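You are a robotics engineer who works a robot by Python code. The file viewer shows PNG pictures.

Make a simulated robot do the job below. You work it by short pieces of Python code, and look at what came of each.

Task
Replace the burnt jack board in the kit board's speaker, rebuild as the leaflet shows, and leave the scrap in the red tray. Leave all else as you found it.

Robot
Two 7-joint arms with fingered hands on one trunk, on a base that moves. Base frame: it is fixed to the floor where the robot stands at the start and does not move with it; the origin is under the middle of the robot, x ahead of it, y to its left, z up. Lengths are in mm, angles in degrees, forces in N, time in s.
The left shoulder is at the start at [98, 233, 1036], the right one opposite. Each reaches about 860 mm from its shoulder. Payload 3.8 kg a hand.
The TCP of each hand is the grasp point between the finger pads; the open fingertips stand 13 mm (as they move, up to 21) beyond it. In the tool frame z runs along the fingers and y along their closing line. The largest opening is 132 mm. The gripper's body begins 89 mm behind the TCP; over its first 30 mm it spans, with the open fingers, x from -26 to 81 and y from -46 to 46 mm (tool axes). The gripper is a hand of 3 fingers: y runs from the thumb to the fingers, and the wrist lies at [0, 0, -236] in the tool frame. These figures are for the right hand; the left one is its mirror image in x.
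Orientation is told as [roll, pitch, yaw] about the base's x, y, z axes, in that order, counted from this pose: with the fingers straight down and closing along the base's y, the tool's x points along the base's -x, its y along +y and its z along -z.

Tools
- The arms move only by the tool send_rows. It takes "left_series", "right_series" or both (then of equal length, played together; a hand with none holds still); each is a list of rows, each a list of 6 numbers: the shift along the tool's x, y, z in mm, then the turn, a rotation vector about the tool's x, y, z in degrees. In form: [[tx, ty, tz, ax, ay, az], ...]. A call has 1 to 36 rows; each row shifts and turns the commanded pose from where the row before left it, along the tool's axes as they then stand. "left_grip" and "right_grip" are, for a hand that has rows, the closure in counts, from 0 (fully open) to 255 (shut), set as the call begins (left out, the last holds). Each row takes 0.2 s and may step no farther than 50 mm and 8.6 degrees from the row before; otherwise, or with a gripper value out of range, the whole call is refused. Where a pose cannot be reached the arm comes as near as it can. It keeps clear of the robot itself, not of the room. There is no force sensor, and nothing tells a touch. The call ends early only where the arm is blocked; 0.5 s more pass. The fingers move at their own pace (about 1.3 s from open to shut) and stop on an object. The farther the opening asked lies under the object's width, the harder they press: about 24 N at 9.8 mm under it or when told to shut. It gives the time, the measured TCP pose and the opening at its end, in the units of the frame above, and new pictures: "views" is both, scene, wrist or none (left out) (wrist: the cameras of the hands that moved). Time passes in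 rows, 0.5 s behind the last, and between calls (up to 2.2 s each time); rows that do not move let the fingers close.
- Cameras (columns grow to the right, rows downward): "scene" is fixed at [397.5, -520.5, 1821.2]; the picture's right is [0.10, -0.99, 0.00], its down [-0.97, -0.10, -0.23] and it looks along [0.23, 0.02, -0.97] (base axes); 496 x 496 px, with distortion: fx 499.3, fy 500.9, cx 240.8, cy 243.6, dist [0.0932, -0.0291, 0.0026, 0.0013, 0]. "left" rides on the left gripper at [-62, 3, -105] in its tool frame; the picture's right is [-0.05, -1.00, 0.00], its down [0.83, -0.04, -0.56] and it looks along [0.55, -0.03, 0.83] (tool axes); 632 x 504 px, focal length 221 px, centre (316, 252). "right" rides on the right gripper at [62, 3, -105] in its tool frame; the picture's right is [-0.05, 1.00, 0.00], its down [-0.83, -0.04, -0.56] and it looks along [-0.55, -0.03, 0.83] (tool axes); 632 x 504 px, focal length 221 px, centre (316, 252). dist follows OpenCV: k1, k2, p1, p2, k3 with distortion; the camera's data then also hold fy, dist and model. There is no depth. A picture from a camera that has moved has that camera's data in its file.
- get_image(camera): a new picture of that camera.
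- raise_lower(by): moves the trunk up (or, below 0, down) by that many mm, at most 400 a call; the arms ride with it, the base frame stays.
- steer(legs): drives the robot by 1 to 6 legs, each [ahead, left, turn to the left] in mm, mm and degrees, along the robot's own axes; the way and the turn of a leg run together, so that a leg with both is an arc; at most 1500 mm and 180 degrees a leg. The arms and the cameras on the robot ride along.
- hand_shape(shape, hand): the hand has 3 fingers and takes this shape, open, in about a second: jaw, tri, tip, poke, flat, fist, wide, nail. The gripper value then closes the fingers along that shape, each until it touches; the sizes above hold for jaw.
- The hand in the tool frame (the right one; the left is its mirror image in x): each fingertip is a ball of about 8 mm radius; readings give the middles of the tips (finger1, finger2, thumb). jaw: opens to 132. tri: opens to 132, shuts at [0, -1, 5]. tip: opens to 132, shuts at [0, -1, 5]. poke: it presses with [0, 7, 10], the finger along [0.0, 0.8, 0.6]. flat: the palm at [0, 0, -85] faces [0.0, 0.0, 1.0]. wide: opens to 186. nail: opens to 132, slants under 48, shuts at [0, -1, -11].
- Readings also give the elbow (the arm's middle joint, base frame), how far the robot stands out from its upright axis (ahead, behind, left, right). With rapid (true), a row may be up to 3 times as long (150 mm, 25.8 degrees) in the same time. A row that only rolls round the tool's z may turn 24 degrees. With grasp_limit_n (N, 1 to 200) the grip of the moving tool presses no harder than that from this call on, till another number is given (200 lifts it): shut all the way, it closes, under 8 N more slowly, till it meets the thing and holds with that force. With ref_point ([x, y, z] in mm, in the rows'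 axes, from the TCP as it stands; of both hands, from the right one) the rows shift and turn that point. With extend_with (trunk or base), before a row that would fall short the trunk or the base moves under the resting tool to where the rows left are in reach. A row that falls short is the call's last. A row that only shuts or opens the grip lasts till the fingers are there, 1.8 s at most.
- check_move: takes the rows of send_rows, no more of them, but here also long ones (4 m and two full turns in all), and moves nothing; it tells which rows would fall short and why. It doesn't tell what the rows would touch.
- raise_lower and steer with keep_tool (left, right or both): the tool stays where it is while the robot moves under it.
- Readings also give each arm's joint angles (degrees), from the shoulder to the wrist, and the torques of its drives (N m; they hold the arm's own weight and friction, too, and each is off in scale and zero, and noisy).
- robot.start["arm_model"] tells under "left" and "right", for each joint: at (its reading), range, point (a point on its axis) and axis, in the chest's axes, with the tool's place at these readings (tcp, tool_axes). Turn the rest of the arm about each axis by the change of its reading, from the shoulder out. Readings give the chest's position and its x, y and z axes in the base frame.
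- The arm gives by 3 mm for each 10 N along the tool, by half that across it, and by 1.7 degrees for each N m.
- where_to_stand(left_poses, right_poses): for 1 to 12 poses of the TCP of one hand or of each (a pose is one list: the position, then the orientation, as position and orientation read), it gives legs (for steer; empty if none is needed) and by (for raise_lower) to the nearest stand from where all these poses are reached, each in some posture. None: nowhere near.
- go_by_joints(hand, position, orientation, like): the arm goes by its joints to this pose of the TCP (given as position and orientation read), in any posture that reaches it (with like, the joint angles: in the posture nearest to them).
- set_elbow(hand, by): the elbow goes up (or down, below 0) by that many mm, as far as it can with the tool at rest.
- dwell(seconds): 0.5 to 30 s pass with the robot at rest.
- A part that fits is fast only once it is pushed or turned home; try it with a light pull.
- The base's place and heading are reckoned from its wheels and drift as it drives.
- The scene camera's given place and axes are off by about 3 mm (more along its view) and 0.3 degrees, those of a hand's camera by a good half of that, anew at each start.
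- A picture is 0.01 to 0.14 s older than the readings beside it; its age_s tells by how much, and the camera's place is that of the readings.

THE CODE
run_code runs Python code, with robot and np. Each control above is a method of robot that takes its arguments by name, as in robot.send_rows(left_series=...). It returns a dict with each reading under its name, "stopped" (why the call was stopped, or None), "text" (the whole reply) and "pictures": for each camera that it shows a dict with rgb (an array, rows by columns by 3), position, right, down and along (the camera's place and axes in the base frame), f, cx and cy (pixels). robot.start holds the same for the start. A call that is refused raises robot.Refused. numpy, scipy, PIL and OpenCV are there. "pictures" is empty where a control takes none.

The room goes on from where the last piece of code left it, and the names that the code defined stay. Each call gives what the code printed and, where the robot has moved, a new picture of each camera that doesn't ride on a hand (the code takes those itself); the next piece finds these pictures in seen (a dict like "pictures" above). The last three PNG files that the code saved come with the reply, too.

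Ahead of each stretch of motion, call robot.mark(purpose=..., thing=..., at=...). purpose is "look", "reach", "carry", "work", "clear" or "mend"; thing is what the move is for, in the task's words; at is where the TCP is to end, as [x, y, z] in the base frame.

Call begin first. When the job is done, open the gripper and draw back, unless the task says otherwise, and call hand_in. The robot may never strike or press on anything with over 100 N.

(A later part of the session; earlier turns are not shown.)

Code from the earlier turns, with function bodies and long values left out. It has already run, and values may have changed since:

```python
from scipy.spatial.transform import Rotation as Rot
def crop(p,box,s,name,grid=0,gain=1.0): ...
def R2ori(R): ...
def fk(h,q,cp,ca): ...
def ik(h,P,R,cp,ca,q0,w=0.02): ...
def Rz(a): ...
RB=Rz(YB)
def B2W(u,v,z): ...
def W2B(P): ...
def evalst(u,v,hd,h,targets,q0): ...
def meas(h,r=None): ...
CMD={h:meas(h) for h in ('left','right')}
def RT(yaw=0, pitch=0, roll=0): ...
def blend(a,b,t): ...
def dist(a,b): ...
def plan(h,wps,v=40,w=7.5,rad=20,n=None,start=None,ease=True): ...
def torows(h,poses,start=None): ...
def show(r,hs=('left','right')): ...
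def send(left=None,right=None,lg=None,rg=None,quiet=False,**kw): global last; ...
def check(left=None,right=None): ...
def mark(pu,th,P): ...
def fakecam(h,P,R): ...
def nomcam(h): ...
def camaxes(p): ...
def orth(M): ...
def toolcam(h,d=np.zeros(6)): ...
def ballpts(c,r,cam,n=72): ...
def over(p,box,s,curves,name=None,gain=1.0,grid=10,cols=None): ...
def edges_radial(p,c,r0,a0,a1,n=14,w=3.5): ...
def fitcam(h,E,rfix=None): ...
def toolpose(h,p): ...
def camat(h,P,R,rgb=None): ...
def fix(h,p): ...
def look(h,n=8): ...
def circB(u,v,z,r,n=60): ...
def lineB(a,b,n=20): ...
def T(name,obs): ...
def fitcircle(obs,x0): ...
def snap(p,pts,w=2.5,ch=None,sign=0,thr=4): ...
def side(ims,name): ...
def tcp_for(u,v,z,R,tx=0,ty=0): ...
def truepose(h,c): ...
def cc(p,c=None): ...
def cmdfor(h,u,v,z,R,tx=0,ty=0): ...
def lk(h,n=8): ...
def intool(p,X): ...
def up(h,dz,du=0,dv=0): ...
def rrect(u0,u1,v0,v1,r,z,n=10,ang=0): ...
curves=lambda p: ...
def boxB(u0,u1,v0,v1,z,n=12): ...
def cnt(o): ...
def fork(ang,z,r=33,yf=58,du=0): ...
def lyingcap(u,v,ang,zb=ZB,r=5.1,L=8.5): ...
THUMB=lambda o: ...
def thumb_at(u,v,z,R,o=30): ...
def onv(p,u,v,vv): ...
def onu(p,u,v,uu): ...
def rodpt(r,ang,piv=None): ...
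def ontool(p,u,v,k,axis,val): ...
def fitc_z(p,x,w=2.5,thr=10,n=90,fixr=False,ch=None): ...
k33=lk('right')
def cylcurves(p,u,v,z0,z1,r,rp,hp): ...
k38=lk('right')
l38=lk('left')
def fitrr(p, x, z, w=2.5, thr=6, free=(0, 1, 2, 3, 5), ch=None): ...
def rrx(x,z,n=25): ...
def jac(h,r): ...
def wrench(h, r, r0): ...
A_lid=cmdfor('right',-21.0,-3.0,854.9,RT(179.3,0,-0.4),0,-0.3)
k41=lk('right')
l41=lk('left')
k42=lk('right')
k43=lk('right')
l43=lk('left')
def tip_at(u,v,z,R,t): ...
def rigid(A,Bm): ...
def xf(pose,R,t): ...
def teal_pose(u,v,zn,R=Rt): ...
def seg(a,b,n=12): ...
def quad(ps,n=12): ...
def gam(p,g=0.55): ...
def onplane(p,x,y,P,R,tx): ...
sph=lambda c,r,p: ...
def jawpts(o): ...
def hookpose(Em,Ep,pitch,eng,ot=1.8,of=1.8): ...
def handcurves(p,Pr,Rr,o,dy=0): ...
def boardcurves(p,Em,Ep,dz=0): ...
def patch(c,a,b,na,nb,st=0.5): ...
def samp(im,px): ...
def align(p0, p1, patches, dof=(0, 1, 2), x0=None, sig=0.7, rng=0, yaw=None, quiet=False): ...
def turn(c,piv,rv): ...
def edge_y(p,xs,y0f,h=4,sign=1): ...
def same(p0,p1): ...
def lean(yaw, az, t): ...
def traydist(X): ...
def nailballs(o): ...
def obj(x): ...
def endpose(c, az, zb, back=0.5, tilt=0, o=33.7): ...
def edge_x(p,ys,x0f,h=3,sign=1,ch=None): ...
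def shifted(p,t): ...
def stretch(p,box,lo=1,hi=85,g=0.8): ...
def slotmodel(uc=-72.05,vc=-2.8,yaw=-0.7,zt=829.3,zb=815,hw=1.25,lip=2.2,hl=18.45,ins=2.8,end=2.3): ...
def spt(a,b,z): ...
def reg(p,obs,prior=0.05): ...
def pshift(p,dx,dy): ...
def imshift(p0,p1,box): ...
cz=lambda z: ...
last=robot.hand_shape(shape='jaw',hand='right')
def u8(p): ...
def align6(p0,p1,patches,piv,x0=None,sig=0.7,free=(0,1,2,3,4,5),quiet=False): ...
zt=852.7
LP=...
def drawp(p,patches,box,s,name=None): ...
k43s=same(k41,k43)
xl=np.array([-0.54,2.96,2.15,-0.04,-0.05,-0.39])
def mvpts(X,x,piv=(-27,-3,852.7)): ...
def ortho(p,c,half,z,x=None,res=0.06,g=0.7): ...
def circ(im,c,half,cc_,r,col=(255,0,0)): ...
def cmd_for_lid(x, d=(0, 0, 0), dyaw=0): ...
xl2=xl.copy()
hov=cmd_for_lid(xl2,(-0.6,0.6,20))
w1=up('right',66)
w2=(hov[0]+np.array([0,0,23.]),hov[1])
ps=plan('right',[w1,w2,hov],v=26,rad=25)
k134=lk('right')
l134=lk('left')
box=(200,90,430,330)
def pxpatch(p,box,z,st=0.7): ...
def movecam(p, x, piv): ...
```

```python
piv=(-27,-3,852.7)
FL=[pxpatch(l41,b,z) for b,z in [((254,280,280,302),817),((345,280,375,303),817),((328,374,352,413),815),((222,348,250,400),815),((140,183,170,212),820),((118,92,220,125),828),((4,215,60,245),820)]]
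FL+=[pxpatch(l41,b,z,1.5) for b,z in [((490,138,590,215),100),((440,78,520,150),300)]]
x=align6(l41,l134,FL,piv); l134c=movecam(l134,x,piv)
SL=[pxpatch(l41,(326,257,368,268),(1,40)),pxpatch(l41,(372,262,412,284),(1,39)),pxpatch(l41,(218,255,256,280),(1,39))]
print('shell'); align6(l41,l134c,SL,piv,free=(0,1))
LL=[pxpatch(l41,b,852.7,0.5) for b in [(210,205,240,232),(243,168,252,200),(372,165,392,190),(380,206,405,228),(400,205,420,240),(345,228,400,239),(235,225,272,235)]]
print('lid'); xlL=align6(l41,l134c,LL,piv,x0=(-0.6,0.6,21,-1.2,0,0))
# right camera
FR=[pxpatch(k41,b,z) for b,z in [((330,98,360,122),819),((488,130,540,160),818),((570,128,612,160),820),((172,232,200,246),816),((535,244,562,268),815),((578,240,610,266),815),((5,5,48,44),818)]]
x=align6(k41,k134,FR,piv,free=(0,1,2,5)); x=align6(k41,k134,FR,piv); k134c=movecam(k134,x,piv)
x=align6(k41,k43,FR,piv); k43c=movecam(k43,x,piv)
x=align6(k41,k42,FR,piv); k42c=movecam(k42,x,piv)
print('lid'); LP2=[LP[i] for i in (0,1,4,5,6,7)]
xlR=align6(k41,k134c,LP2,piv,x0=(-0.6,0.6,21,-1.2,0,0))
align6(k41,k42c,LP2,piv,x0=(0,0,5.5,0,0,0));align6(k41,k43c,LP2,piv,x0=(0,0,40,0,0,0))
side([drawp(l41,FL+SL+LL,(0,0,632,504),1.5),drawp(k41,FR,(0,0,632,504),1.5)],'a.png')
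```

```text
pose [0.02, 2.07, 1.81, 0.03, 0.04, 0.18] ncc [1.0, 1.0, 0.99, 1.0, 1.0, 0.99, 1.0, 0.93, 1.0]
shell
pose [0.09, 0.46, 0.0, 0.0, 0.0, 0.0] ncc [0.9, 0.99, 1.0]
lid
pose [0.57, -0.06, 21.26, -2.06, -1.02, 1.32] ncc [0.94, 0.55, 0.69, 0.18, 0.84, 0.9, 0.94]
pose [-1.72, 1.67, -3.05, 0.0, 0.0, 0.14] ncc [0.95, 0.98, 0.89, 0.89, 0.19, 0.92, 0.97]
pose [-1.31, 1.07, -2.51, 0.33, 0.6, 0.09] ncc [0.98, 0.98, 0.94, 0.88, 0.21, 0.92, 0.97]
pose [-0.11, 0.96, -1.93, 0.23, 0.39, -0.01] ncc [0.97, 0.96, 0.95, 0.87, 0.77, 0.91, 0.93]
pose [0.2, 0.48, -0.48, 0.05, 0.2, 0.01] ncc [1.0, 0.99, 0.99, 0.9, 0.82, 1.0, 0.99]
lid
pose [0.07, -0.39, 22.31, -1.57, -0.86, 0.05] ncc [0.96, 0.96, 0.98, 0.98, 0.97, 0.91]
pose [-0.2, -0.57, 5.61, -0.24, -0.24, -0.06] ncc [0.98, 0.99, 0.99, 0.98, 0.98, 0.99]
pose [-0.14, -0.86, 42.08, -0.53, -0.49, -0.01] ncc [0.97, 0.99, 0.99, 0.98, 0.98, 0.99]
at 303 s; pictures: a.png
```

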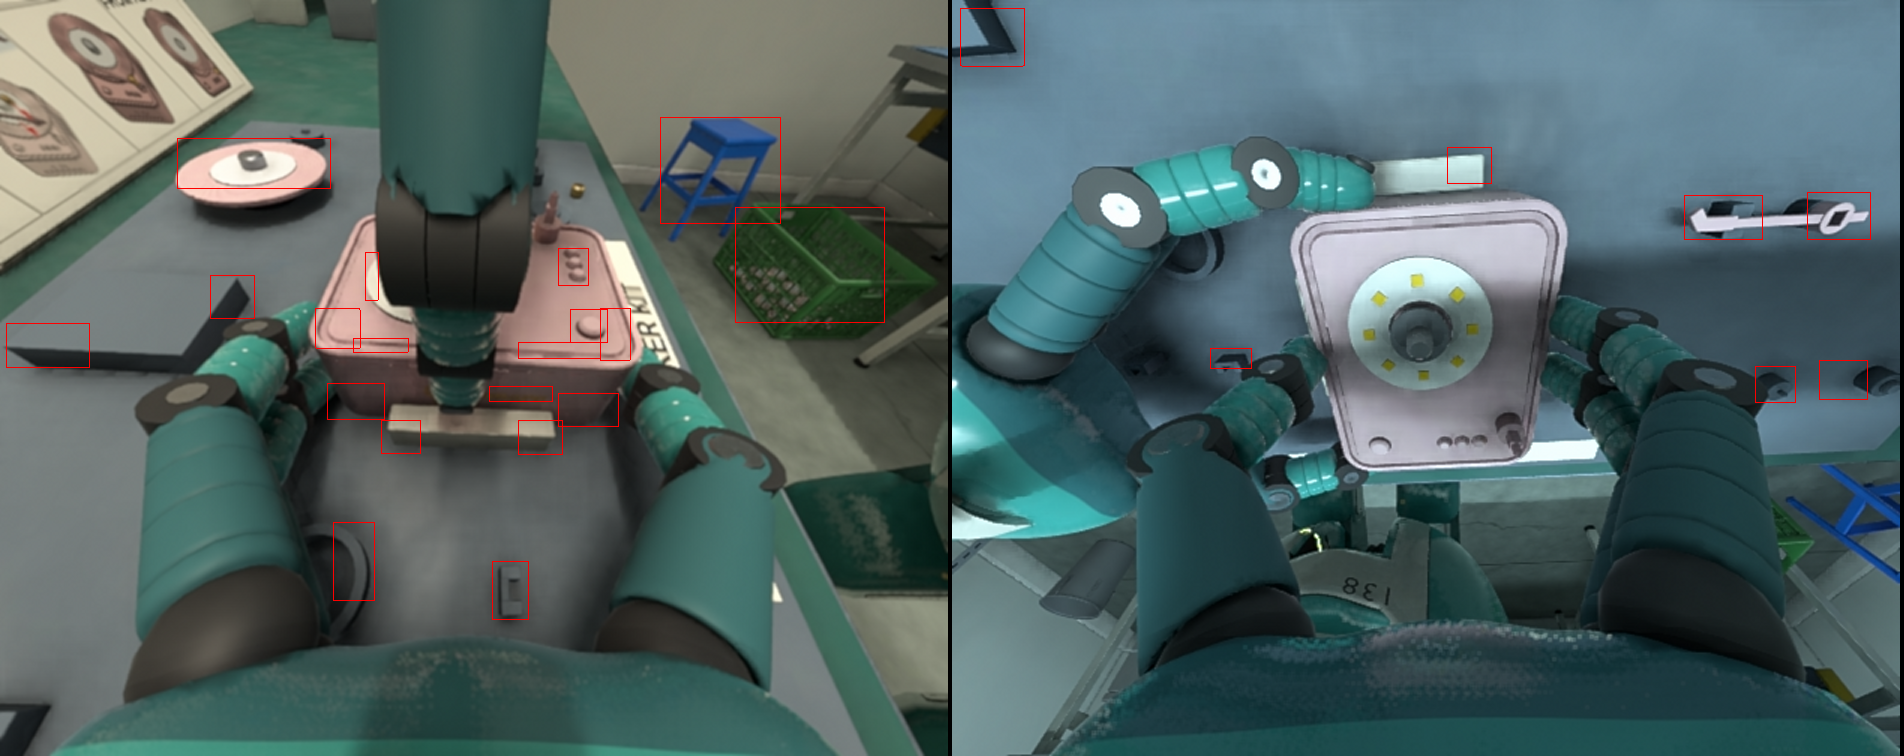

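```python
print('shell'); xs=align6(l41,l134c,SL,piv,free=(0,1,5))
LL2=[pxpatch(l41,b,852.7,0.5) for b in [(212,205,240,232),(406,205,419,238),(385,228,412,240),(345,228,385,239),(235,225,272,235),(392,165,404,200),(222,180,236,205)]]+[pxpatch(l41,(356,146,372,163),(1,-32.6),0.5)]
print('lid'); xlL=align6(l41,l134c,LL2,piv,x0=(0,-0.4,22,-1.5,-0.8,0))
SR=[pxpatch(k41,(335,119,385,128),(0,29.5),0.4)]
# shell, left camera: now against the picture just after the lid came off
x=align6(l41,l43,FL,piv); l43c=movecam(l43,x,piv)
print('shell l43'); align6(l41,l43c,SL,piv,free=(0,1,5))
RIM=[pxpatch(l43c,b,849.3,0.5) for b in [(208,218,240,246),(395,225,428,255),(335,238,395,250),(240,234,280,246)]]
print('rim l43->l134'); align6(l43c,l134c,RIM+SL,piv,free=(0,1,5))
side([drawp(l41,LL2,(170,70,470,310),3),drawp(l134c,[mvpts(X,xlL) for X in LL2]+RIM,(170,70,470,310),3)],'a.png')
```

```text
shell
pose [0.14, 0.46, 0.0, 0.0, 0.0, 0.08] ncc [0.9, 0.99, 1.0]
lid
pose [0.76, -0.38, 20.94, -2.2, -0.3, 0.31] ncc [0.95, 0.96, 0.89, 0.9, 0.94, 0.86, 0.96, 0.91]
pose [-0.03, 1.62, 1.24, -0.08, -0.02, 0.07] ncc [0.99, 1.0, 0.99, 1.0, 1.0, 0.7, 1.0, 0.94, 0.57]
shell l43
pose [0.1, 0.32, 0.0, 0.0, 0.0, 0.07] ncc [0.86, 1.0, 1.0]
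rim l43->l134
pose [-0.1, 0.23, 0.0, 0.0, 0.0, 0.04] ncc [0.96, 0.96, 0.99, 0.98, 0.98, 0.99, 0.99]
at 303 s; pictures: a.png
```

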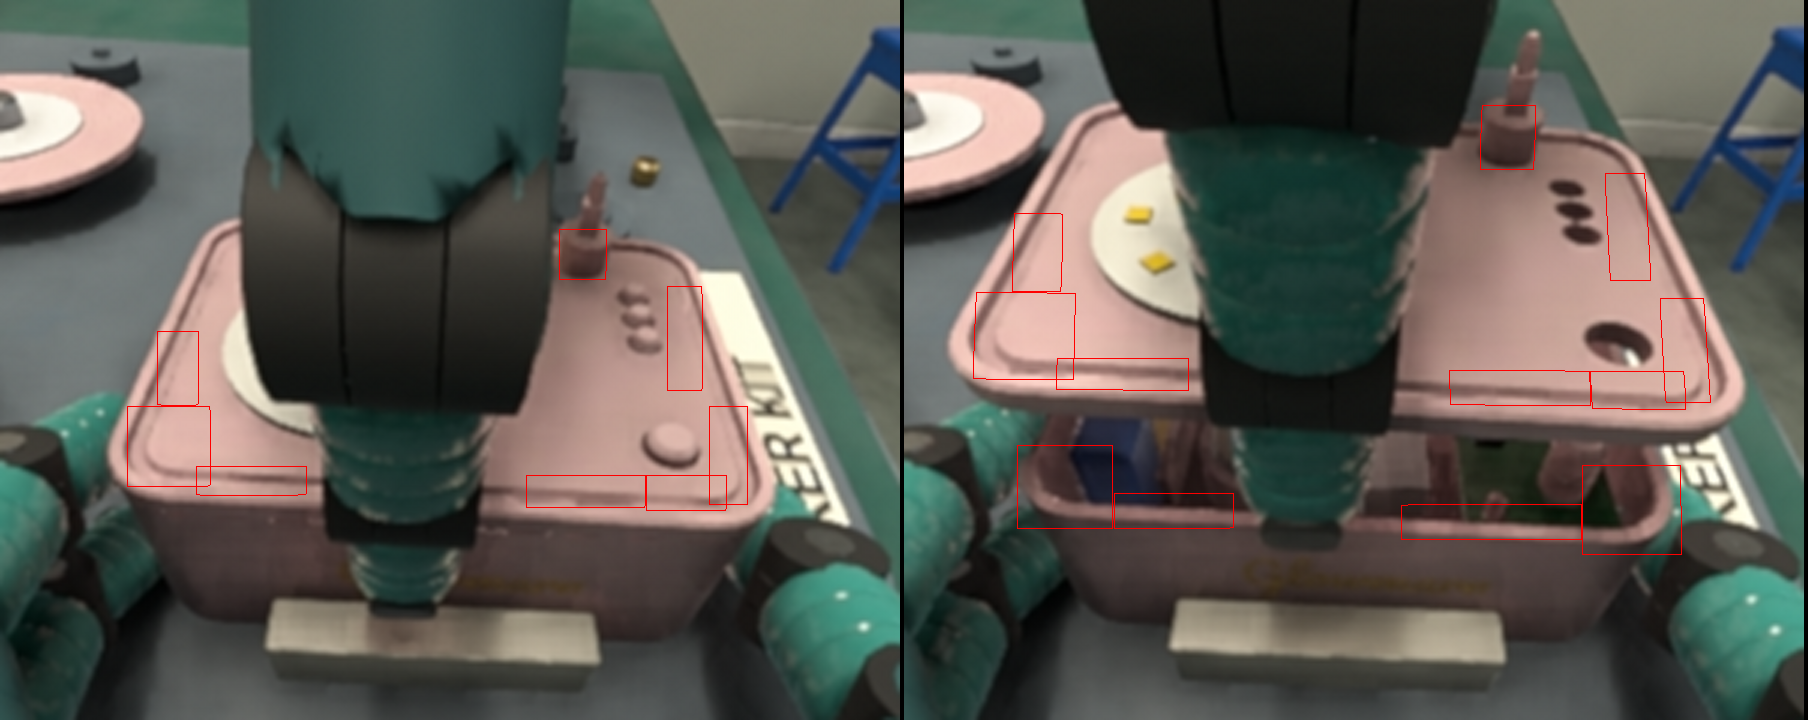

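```python
c=turn(CMD['right'],(-27,-3,874.3),(1.6,0.4,-0.05))
tg=(c[0]+RB@np.array([-0.25,0.85,-10.3]),c[1])
mark('carry','lid',tg[0])
r134=last
send(right=plan('right',[tg],v=5))
k135=lk('right'); l135=lk('left')
def lidfit(k,l,x0):
    x=align6(k41,k,[FR[i] for i in(0,1,2,3,5,6)],piv,x0=(-1,1,-2,0,0,0)); kc=movecam(k,x,piv)
    print('lid R',end=' '); a=align6(k41,kc,LP2,piv,x0=x0)
    x=align6(l41,l,FL,piv,x0=(0,2,1.8,0,0,0)); lc=movecam(l,x,piv)
    print('shell',end=' '); align6(l41,lc,SL,piv,free=(0,1,5))
    print('lid L',end=' '); b=align6(l41,lc,LL2,piv,x0=a)
    return a,b,kc,lc
a,b,k135c,l135c=lidfit(k135,l135,(0,0.4,11.5,0,0,0))
print(wrench('right',last,r134))
side([crop(gam(l135,0.7),(170,70,470,310),3,None),crop(gam(k135,0.7),(200,90,430,330),3,None)],'a.png')
```

```text
right B [-21.5  -5.1 861.7] err [ 0.1 -0.2 -0.4] [-0.4 -0.1  0.1] open 77.6 q [125.6, 69.2, -78.1, 127.4, -75.5, 85.1, -3.4] elbow [ -65.8 -304.  1111.3]
right settled B [-21.1  -5.9 863. ] minus cmd [ 0.5 -1.   0.9] [-0.33, -0.04, 0.23]
left settled B [-25.7  27.7 833.8] minus cmd [-0.4  0.3  0.3] [-0.15, -0.1, -0.05]
pose [-1.81, 1.04, -1.99, 0.45, 0.28, 0.03] ncc [0.99, 0.99, 0.96, 0.95, 0.92, 0.99]
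lid R pose [0.48, 0.49, 11.52, -0.15, -0.1, 0.07] ncc [0.96, 0.97, 0.99, 0.98, 0.98, 0.91]
pose [0.01, 2.05, 1.81, 0.03, 0.05, 0.18] ncc [1.0, 1.0, 0.99, 1.0, 1.0, 1.0, 1.0, 0.93, 1.0]
shell pose [0.16, 0.4, 0.0, 0.0, 0.0, 0.09] ncc [0.96, 0.99, 1.0]
lid L pose [0.68, 0.48, 10.69, -0.51, 0.15, 0.23] ncc [0.97, 0.97, 0.96, 0.97, 0.98, 0.92, 0.98, 0.96]
[  -1.6   -0.5   -0.9  183.3 -420.2  -57.1]
at 304 s; pictures: scene, a.png
```

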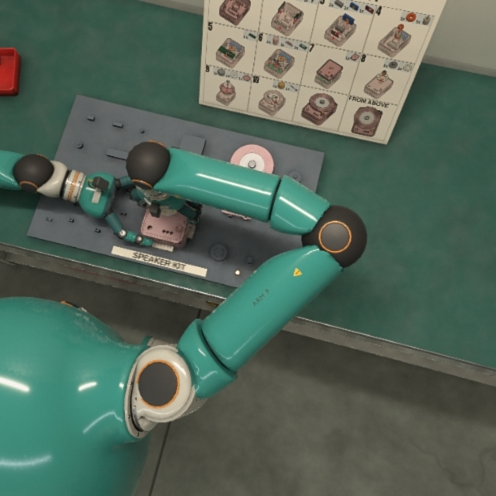

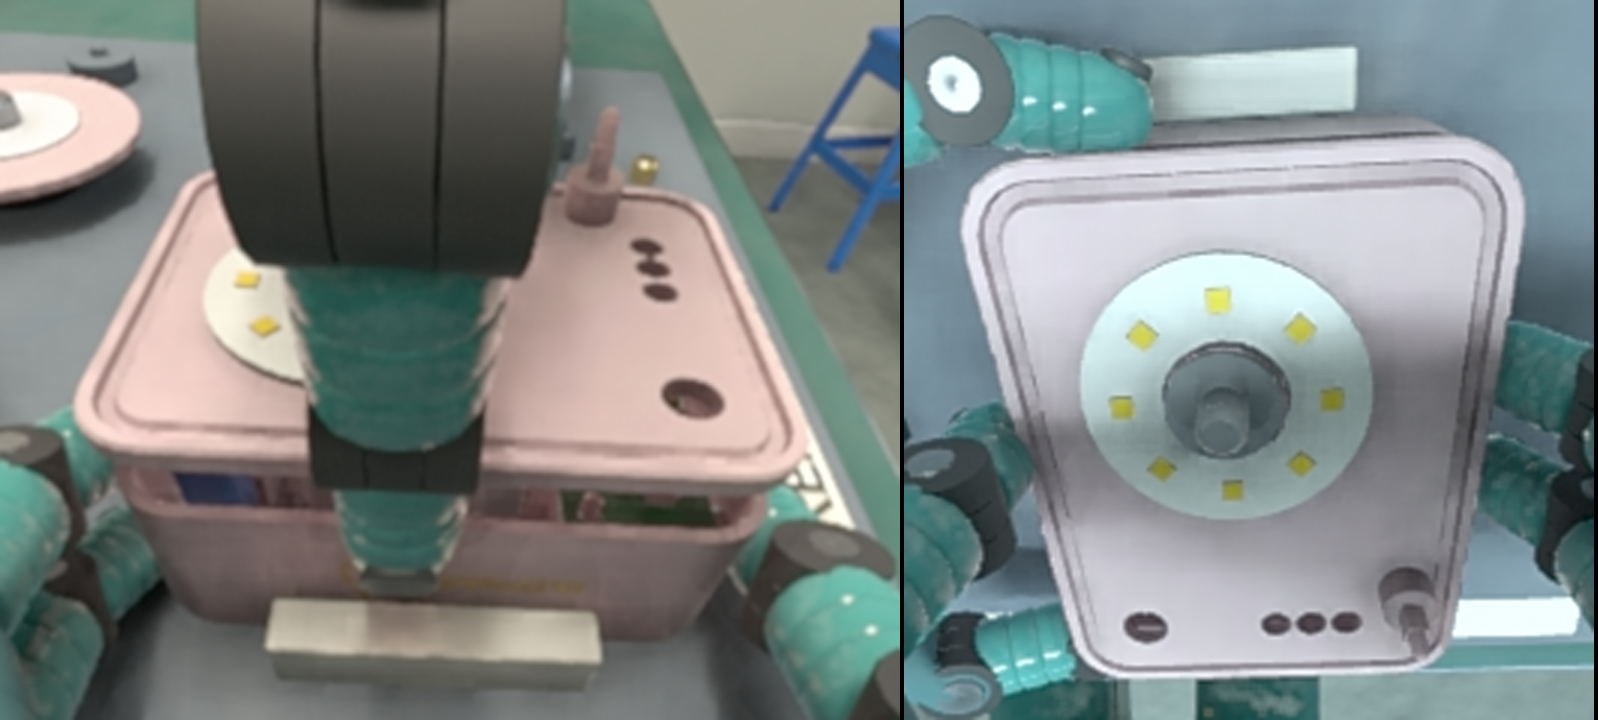

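```python
r135=last
tg=up('right',-4.6,-0.45,0)
mark('carry','lid',tg[0])
send(right=plan('right',[tg],v=2.5))
k136=lk('right'); l136=lk('left')
a,b,k136c,l136c=lidfit(k136,l136,(0.2,0.4,7,0,0,0))
print(wrench('right',last,r135))
side([crop(gam(l136,0.7),(170,70,470,310),3,None),crop(gam(k136,0.7),(200,90,430,330),3,None)],'a.png')
```

```text
right B [-21.3  -5.2 857.6] err [ 0.8 -0.2  0.1] [-0.3 -0.1  0.2] open 77.7 q [125.1, 69.3, -78.3, 127.8, -76.1, 84.8, -3.2] elbow [ -67.3 -305.1 1104.8]
right settled B [-23.3  -4.9 858.6] minus cmd [-1.2 -0.   1.1] [-0.37, -0.09, 0.2]
left settled B [-25.7  27.8 833.8] minus cmd [-0.4  0.4  0.3] [-0.15, -0.09, -0.04]
pose [-1.49, 1.24, -2.5, 0.54, 0.25, -0.0] ncc [0.99, 0.99, 0.97, 0.96, 0.91, 1.0]
lid R pose [-0.27, 0.22, 7.44, -0.25, -0.07, 0.1] ncc [0.97, 0.97, 0.99, 0.98, 0.97, 0.92]
pose [0.02, 1.96, 1.8, 0.02, 0.04, 0.16] ncc [1.0, 1.0, 0.99, 1.0, 1.0, 1.0, 1.0, 0.93, 1.0]
shell pose [0.09, 0.42, 0.0, 0.0, 0.0, 0.06] ncc [0.97, 0.99, 1.0]
lid L pose [-0.05, 0.23, 7.01, -0.44, 0.09, 0.28] ncc [0.95, 0.97, 0.86, 0.89, 0.94, 0.91, 0.98, 0.92]
[ -1.   -0.9  -1.8 605.4 -33.9  31. ]
at 306 s; pictures: scene, a.png
```

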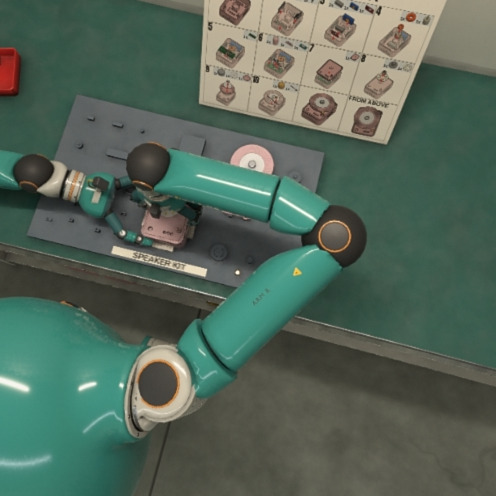

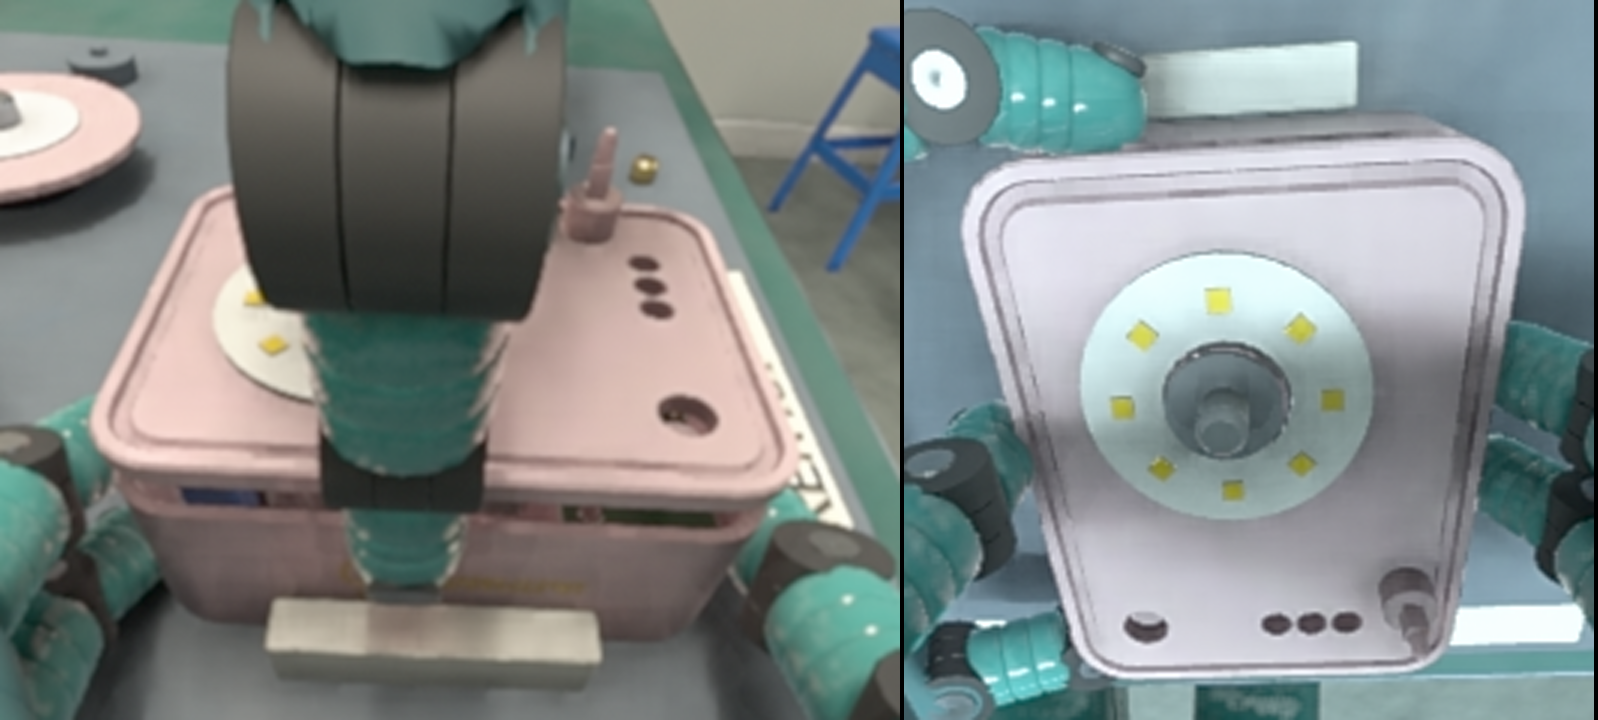

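```python
tg=up('right',-5.0,0.2,0.15)
mark('carry','lid',tg[0])
send(right=plan('right',[tg],v=2.0),rg=255,grasp_limit_n=6)
k137=lk('right'); l137=lk('left')
a,b,k137c,l137c=lidfit(k137,l137,(0.1,0.4,2.5,0,0,0))
print(wrench('right',last,r135))
side([crop(gam(l137,0.7),(170,70,470,310),3,None),crop(gam(k137,0.7),(200,90,430,330),4,None)],'a.png')
```

```text
right B [-21.8  -5.8 854. ] err [ 0.1 -1.1  1.5] [-0.1 -0.   0.2] open 78.6 q [124.6, 69.2, -78.4, 127.8, -76.6, 84.3, -3.2] elbow [ -65.6 -304.6 1106. ]
right settled B [-21.9  -5.6 855.9] minus cmd [-0.  -0.8  3.4] [-0.15, -0.02, 0.19]
left settled B [-25.8  28.2 833.8] minus cmd [-0.5  0.7  0.2] [-0.12, -0.1, -0.01]
pose [-1.39, 1.01, -3.34, 0.16, 0.09, 0.02] ncc [0.99, 0.99, 0.97, 0.97, 0.94, 1.0]
lid R pose [-0.15, -0.22, 3.32, 0.25, -0.0, 0.03] ncc [0.98, 0.97, 0.99, 0.98, 0.96, 0.92]
pose [0.03, 1.63, 1.81, -0.02, 0.04, 0.13] ncc [1.0, 1.0, 0.98, 1.0, 1.0, 1.0, 1.0, 0.94, 1.0]
shell pose [0.08, 0.78, 0.0, 0.0, 0.0, 0.04] ncc [0.98, 1.0, 1.0]
lid L pose [-0.01, -0.16, 3.17, 0.11, 0.19, 0.15] ncc [0.98, 0.97, 0.85, 0.88, 0.96, 0.92, 0.98, 0.95]
[  -0.1   -0.5   -3.1  793.7 -107.9   32.8]
at 307 s; pictures: scene, a.png
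```

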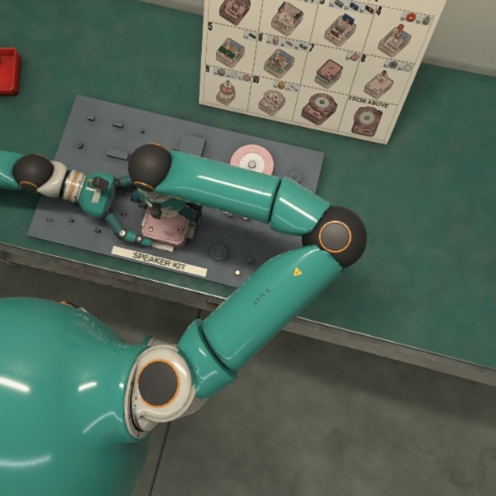

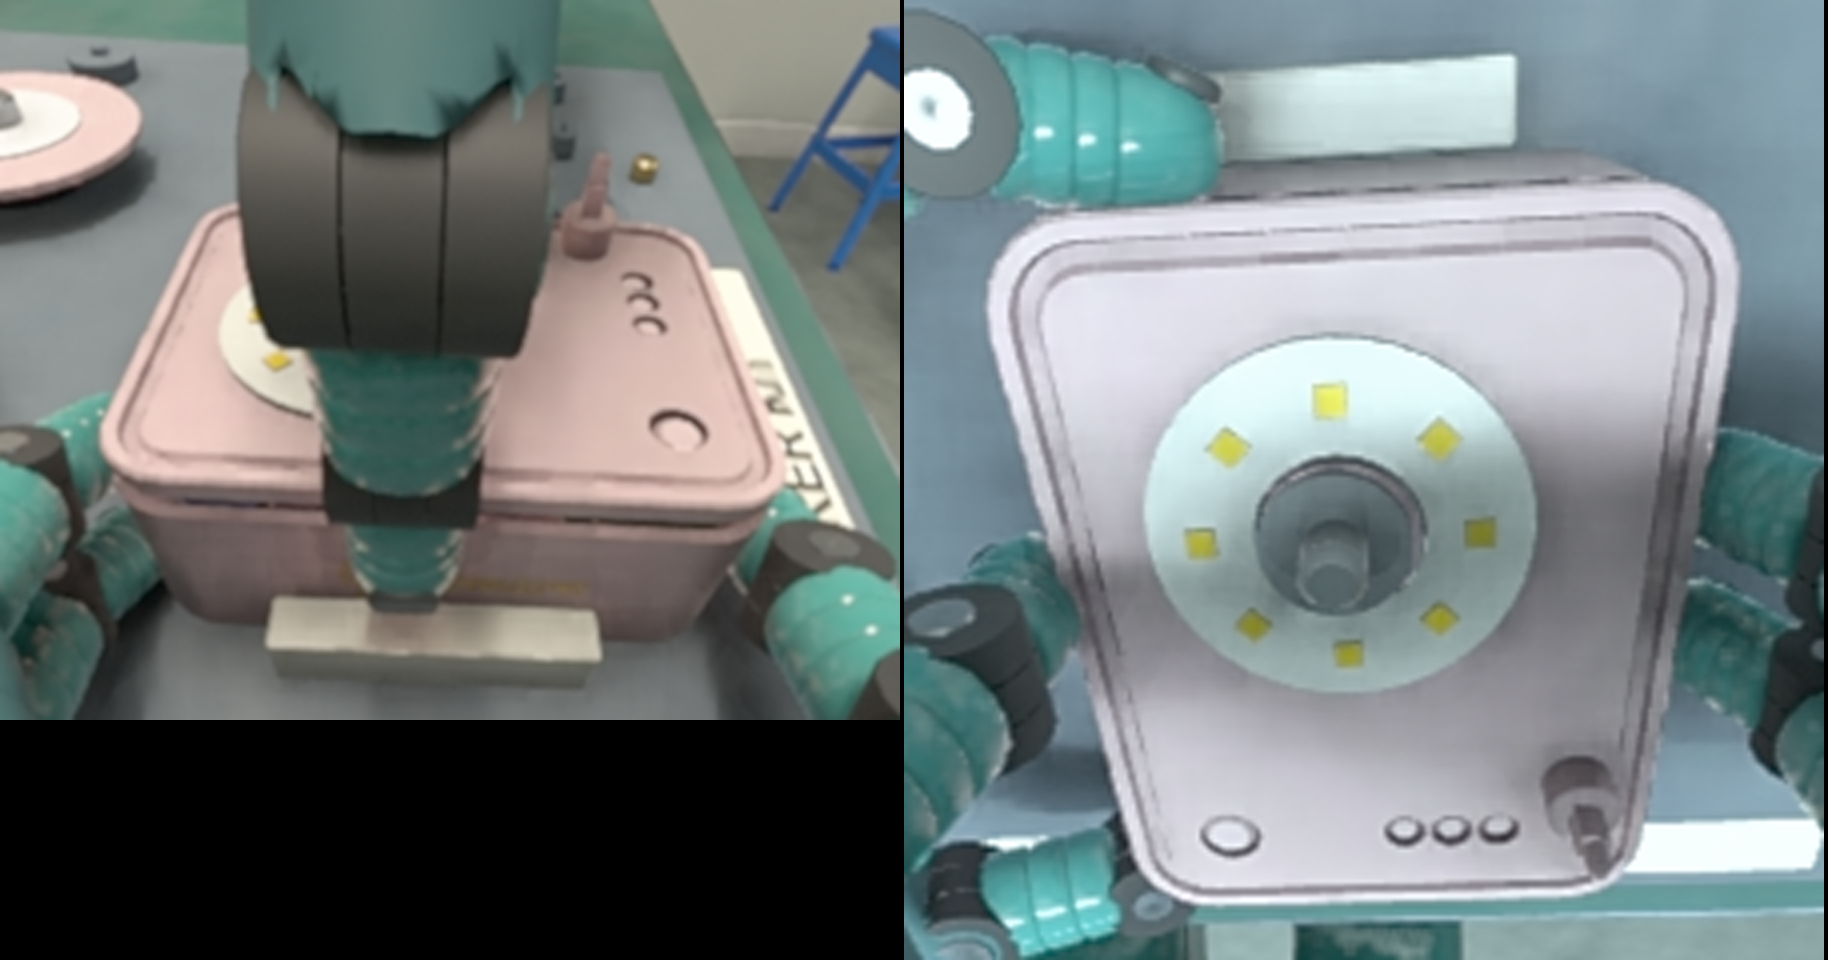

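```python
tg=up('right',-2.6,0.1,0.5)
mark('carry','lid',tg[0])
send(right=plan('right',[tg],v=1.3),rg=255,grasp_limit_n=3)
k138=lk('right'); l138=lk('left')
a,b,k138c,l138c=lidfit(k138,l138,(0.1,0.2,1.5,0,0,0))
print(wrench('right',last,r135))
side([crop(gam(l138,0.7),(170,70,470,310),3,None),crop(gam(k138,0.7),(200,90,430,330),4,None)],'a.png')
```

```text
right B [-21.3  -4.4 852.1] err [ 0.5 -0.1  2.2] [-0.1 -0.2  0.2] open 78.7 q [124.3, 69.1, -78.5, 127.9, -77.0, 84.1, -3.1] elbow [ -66.2 -301.  1108.4]
right settled B [-22.7  -3.6 852.7] minus cmd [-0.9  0.7  2.8] [-0.11, 0.01, 0.15]
left settled B [-25.8  28.2 833.8] minus cmd [-0.5  0.7  0.2] [-0.12, -0.09, -0.0]
pose [-1.54, 1.21, -3.58, 0.11, 0.1, 0.01] ncc [1.0, 0.99, 0.97, 0.98, 0.94, 1.0]
lid R pose [-0.07, 0.12, 2.04, -1.05, -0.46, -0.3] ncc [0.99, 0.97, 0.99, 0.99, 0.97, 0.9]
pose [0.04, 1.56, 1.81, -0.02, 0.04, 0.13] ncc [1.0, 1.0, 0.98, 1.0, 1.0, 1.0, 1.0, 0.94, 1.0]
shell pose [0.02, 0.84, 0.0, 0.0, 0.0, 0.06] ncc [0.99, 1.0, 1.0]
lid L pose [-0.02, 0.21, 1.95, -0.89, -0.3, -0.37] ncc [0.96, 0.97, 0.93, 0.91, 0.9, 0.93, 0.98, 0.95]
[  -0.3   -0.8   -4.4  634.9 -128.6   -0.9]
at 308 s; pictures: scene, a.png
```

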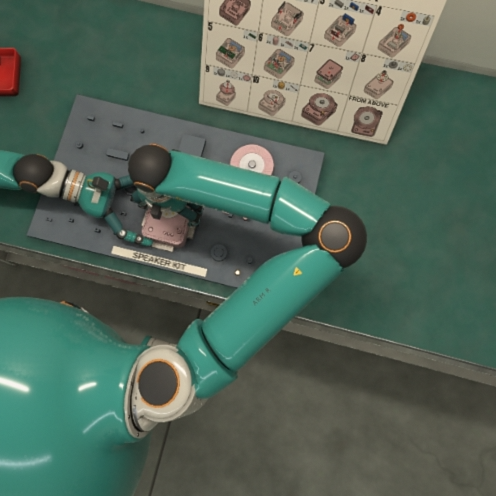

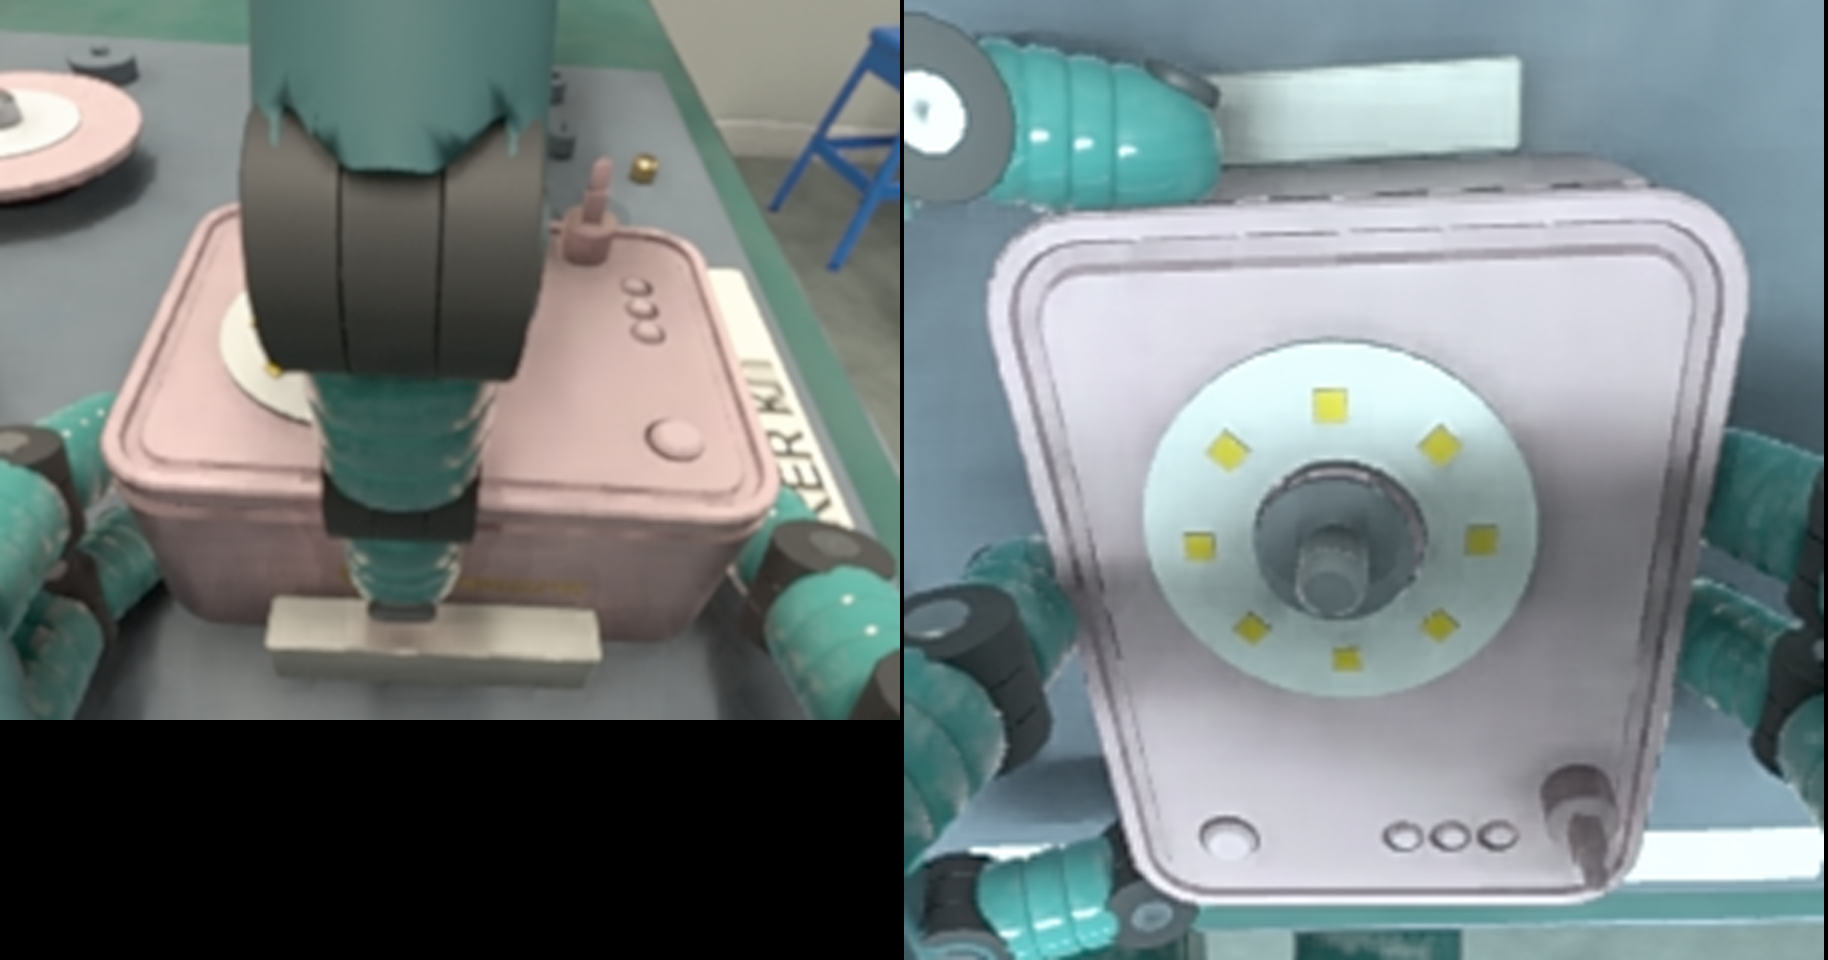

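```python
Rl0=A_lid[1]
p1=up('right',2.0); p2=(B2W(-23.5,-3.0,874),Rl0)
mark('clear','lid',p2[0])
ps=[up('right',1.0),p1]+plan('right',[(p1[0]+np.array([0,0,14.]),Rl0),p2],v=10,rad=4,start=p1)
send(right=ps,rg=cnt(96),grasp_limit_n=200)
k139=lk('right'); l139=lk('left')
a,b,k139c,l139c=lidfit(k139,l139,(0.1,0.5,1.0,0,0,0))
side([crop(gam(l139,0.7),(170,70,470,310),3,None),crop(gam(k139,0.7),(200,90,430,330),4,None)],'a.png')
```

```text
right B [-23.4  -2.3 873.9] err [ 0.1  0.7 -0.1] [0.  0.1 0. ] open 92.7 q [127.0, 68.1, -77.1, 127.0, -74.2, 87.4, -1.8] elbow [ -63.4 -298.1 1117.4]
right settled B [-23.4  -2.9 874.7] minus cmd [0.1 0.1 0.7] [0.07, 0.13, 0.0]
left settled B [-25.7  27.8 833.8] minus cmd [-0.4  0.4  0.3] [-0.14, -0.1, -0.05]
pose [-1.5, 0.6, -1.92, 0.05, 0.2, 0.18] ncc [0.98, 0.98, 0.95, 0.89, 0.89, 0.97]
lid R pose [-0.4, -0.23, 1.44, -0.21, -0.23, -0.15] ncc [0.98, 0.96, 0.97, 0.95, 0.97, 0.97]
pose [0.02, 1.91, 1.86, 0.02, 0.06, 0.17] ncc [1.0, 1.0, 0.99, 1.0, 1.0, 1.0, 1.0, 0.94, 1.0]
shell pose [0.09, 0.47, 0.0, 0.0, 0.0, 0.04] ncc [0.97, 0.99, 1.0]
lid L pose [0.04, 0.09, 1.17, -0.22, 0.36, -0.4] ncc [0.97, 0.94, 0.93, 0.87, 0.95, 0.84, 0.98, 0.95]
at 309 s; pictures: scene, a.png
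```

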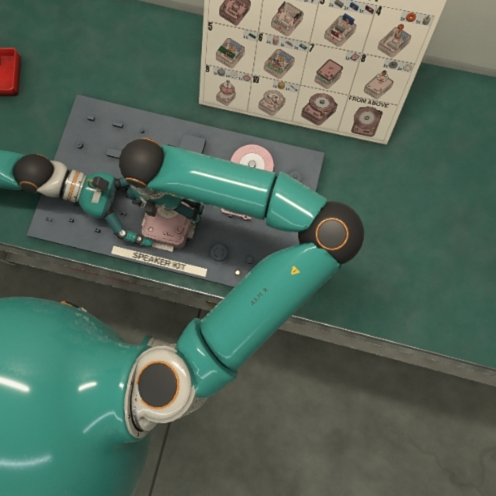

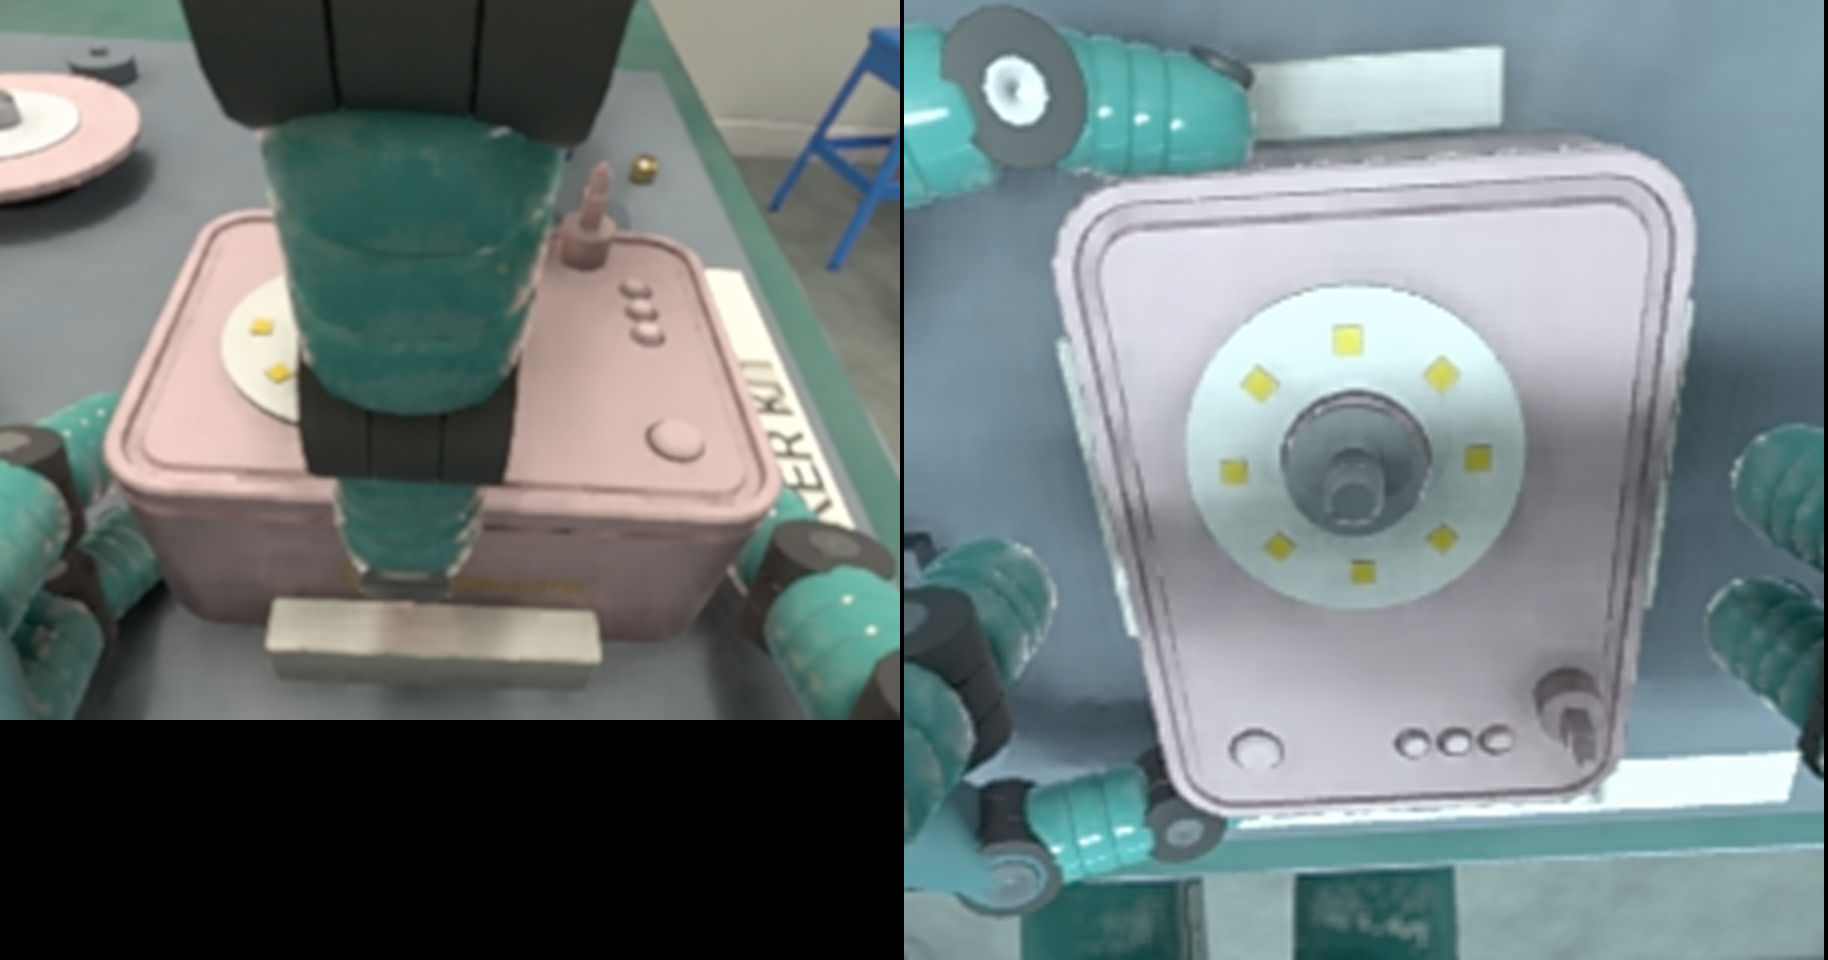

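```python
r139=last
pA=(B2W(-24.5,-2.8,870.5),Rl0); pB=(B2W(-24.5,-2.8,858.0),Rl0)
mark('work','lid',pB[0])
ps=[up('right',0),up('right',-1.0,-0.5)]+[pA]+plan('right',[pB],v=2.5,start=pA)
send(right=ps,rg=cnt(52))
k140=lk('right'); l140=lk('left')
a,b,k140c,l140c=lidfit(k140,l140,(0.1,0.5,0.5,0,0,0))
print(wrench('right',last,r139)); print(last['right_fingertips'])
side([crop(gam(l140,0.7),(170,70,470,310),3,None),crop(gam(k140,0.7),(200,90,430,330),4,None)],'a.png')
```

```text
right B [-23.1  -1.2 866.2] err [1.4 1.6 8.2] [ 0.1 -0.3  0.1] open 52.6 q [126.6, 68.0, -78.7, 127.6, -75.7, 85.8, -1.4] elbow [ -63.9 -297.2 1117.1]
right settled B [-25.3  -1.5 867. ] minus cmd [-0.8  1.3  9. ] [0.11, -0.19, 0.11]
left settled B [-25.8  28.  833.8] minus cmd [-0.5  0.5  0.2] [-0.11, -0.12, -0.01]
pose [-1.72, -0.24, -10.03, -0.08, 0.39, 0.15] ncc [0.99, 0.99, 0.96, 0.88, 0.9, 0.99]
lid R pose [-0.28, 0.23, 0.01, 0.01, -0.13, -0.1] ncc [0.98, 0.97, 0.95, 0.96, 0.93, 0.98]
pose [0.09, 1.88, 1.88, -0.02, 0.06, 0.12] ncc [0.99, 1.0, 0.98, 1.0, 1.0, 1.0, 1.0, 0.94, 1.0]
shell pose [0.13, 0.67, 0.0, 0.0, 0.0, 0.18] ncc [0.87, 0.99, 1.0]
lid L pose [-0.01, 0.47, 0.06, -0.19, 0.22, -0.28] ncc [0.97, 0.94, 0.95, 0.95, 0.96, 0.82, 0.99, 0.17]
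[  -2.3   -2.6  -20.   907.5 -536.5  -28.9]
[[12.0, 34.0, 5.3], [-11.9, 33.6, 4.9], [-0.2, -35.7, 3.8]]
at 313 s; pictures: scene, a.png
```

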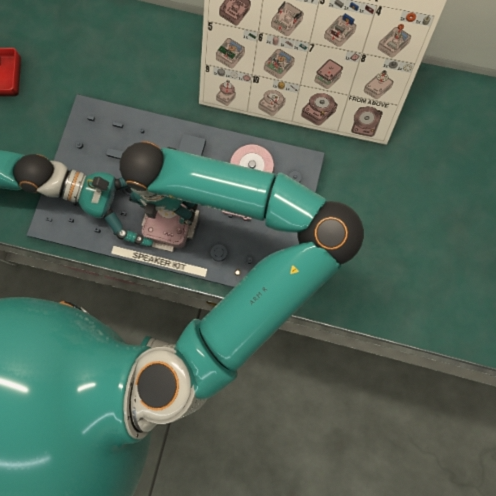

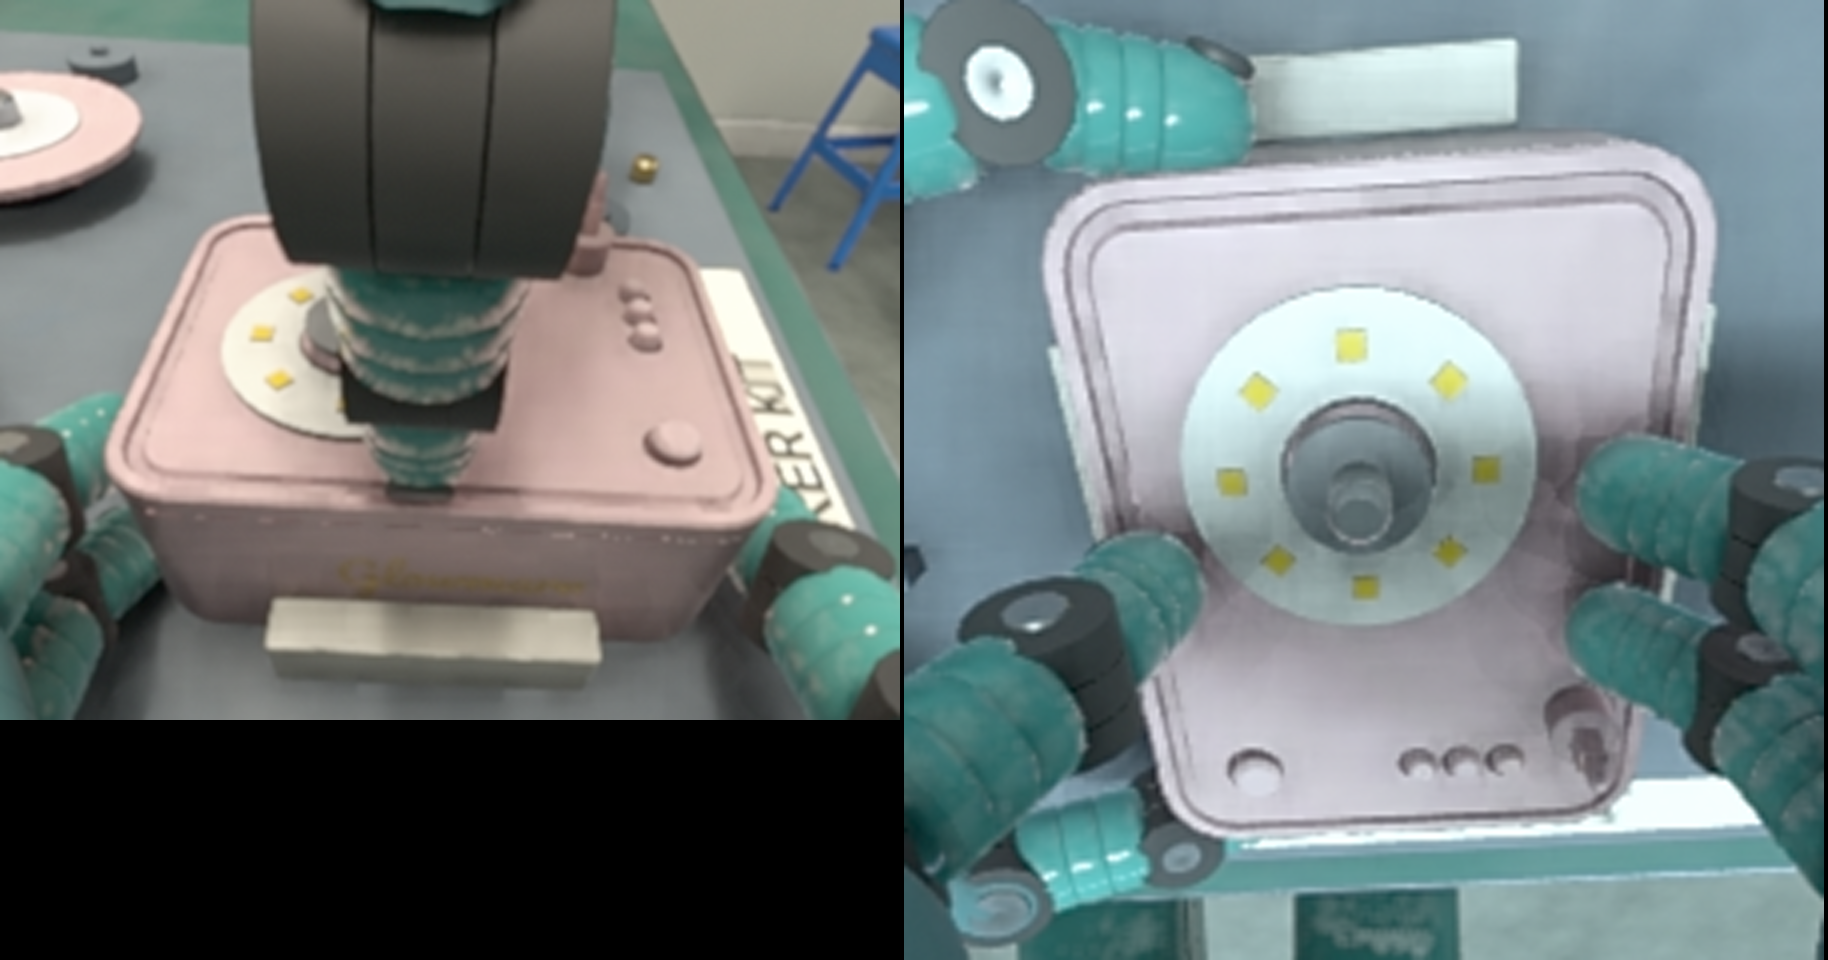

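```python
c=(-10.4,0.5)
x140=np.array([-0.28,0.23,0.01,0.01,-0.13,-0.1])
side([ortho(k41,c,18,857),ortho(k140c,c,18,857,x140),ortho(k139c,c,18,857,np.array([-0.28,0.0,0.0,0,0,0]))],'a.png')
for nm,k in (('k41',k41),('k140',k140c),('k38',k38),('k33',k33)): print(nm,np.round(W2B(k['position']),1))
side([crop(gam(l38,0.7),(250,130,340,220),8,None,grid=10),crop(gam(l140,0.7),(250,130,340,220),8,None,grid=10)],'b.png')
```

```text
k41 [ 41.3  -4.  962.4]
k140 [ 38.4  -3.4 975.6]
k38 [ 40.3  -3.6 991.4]
k33 [  52.3    2.2 1034.4]
at 313 s; pictures: a.png, b.png
```

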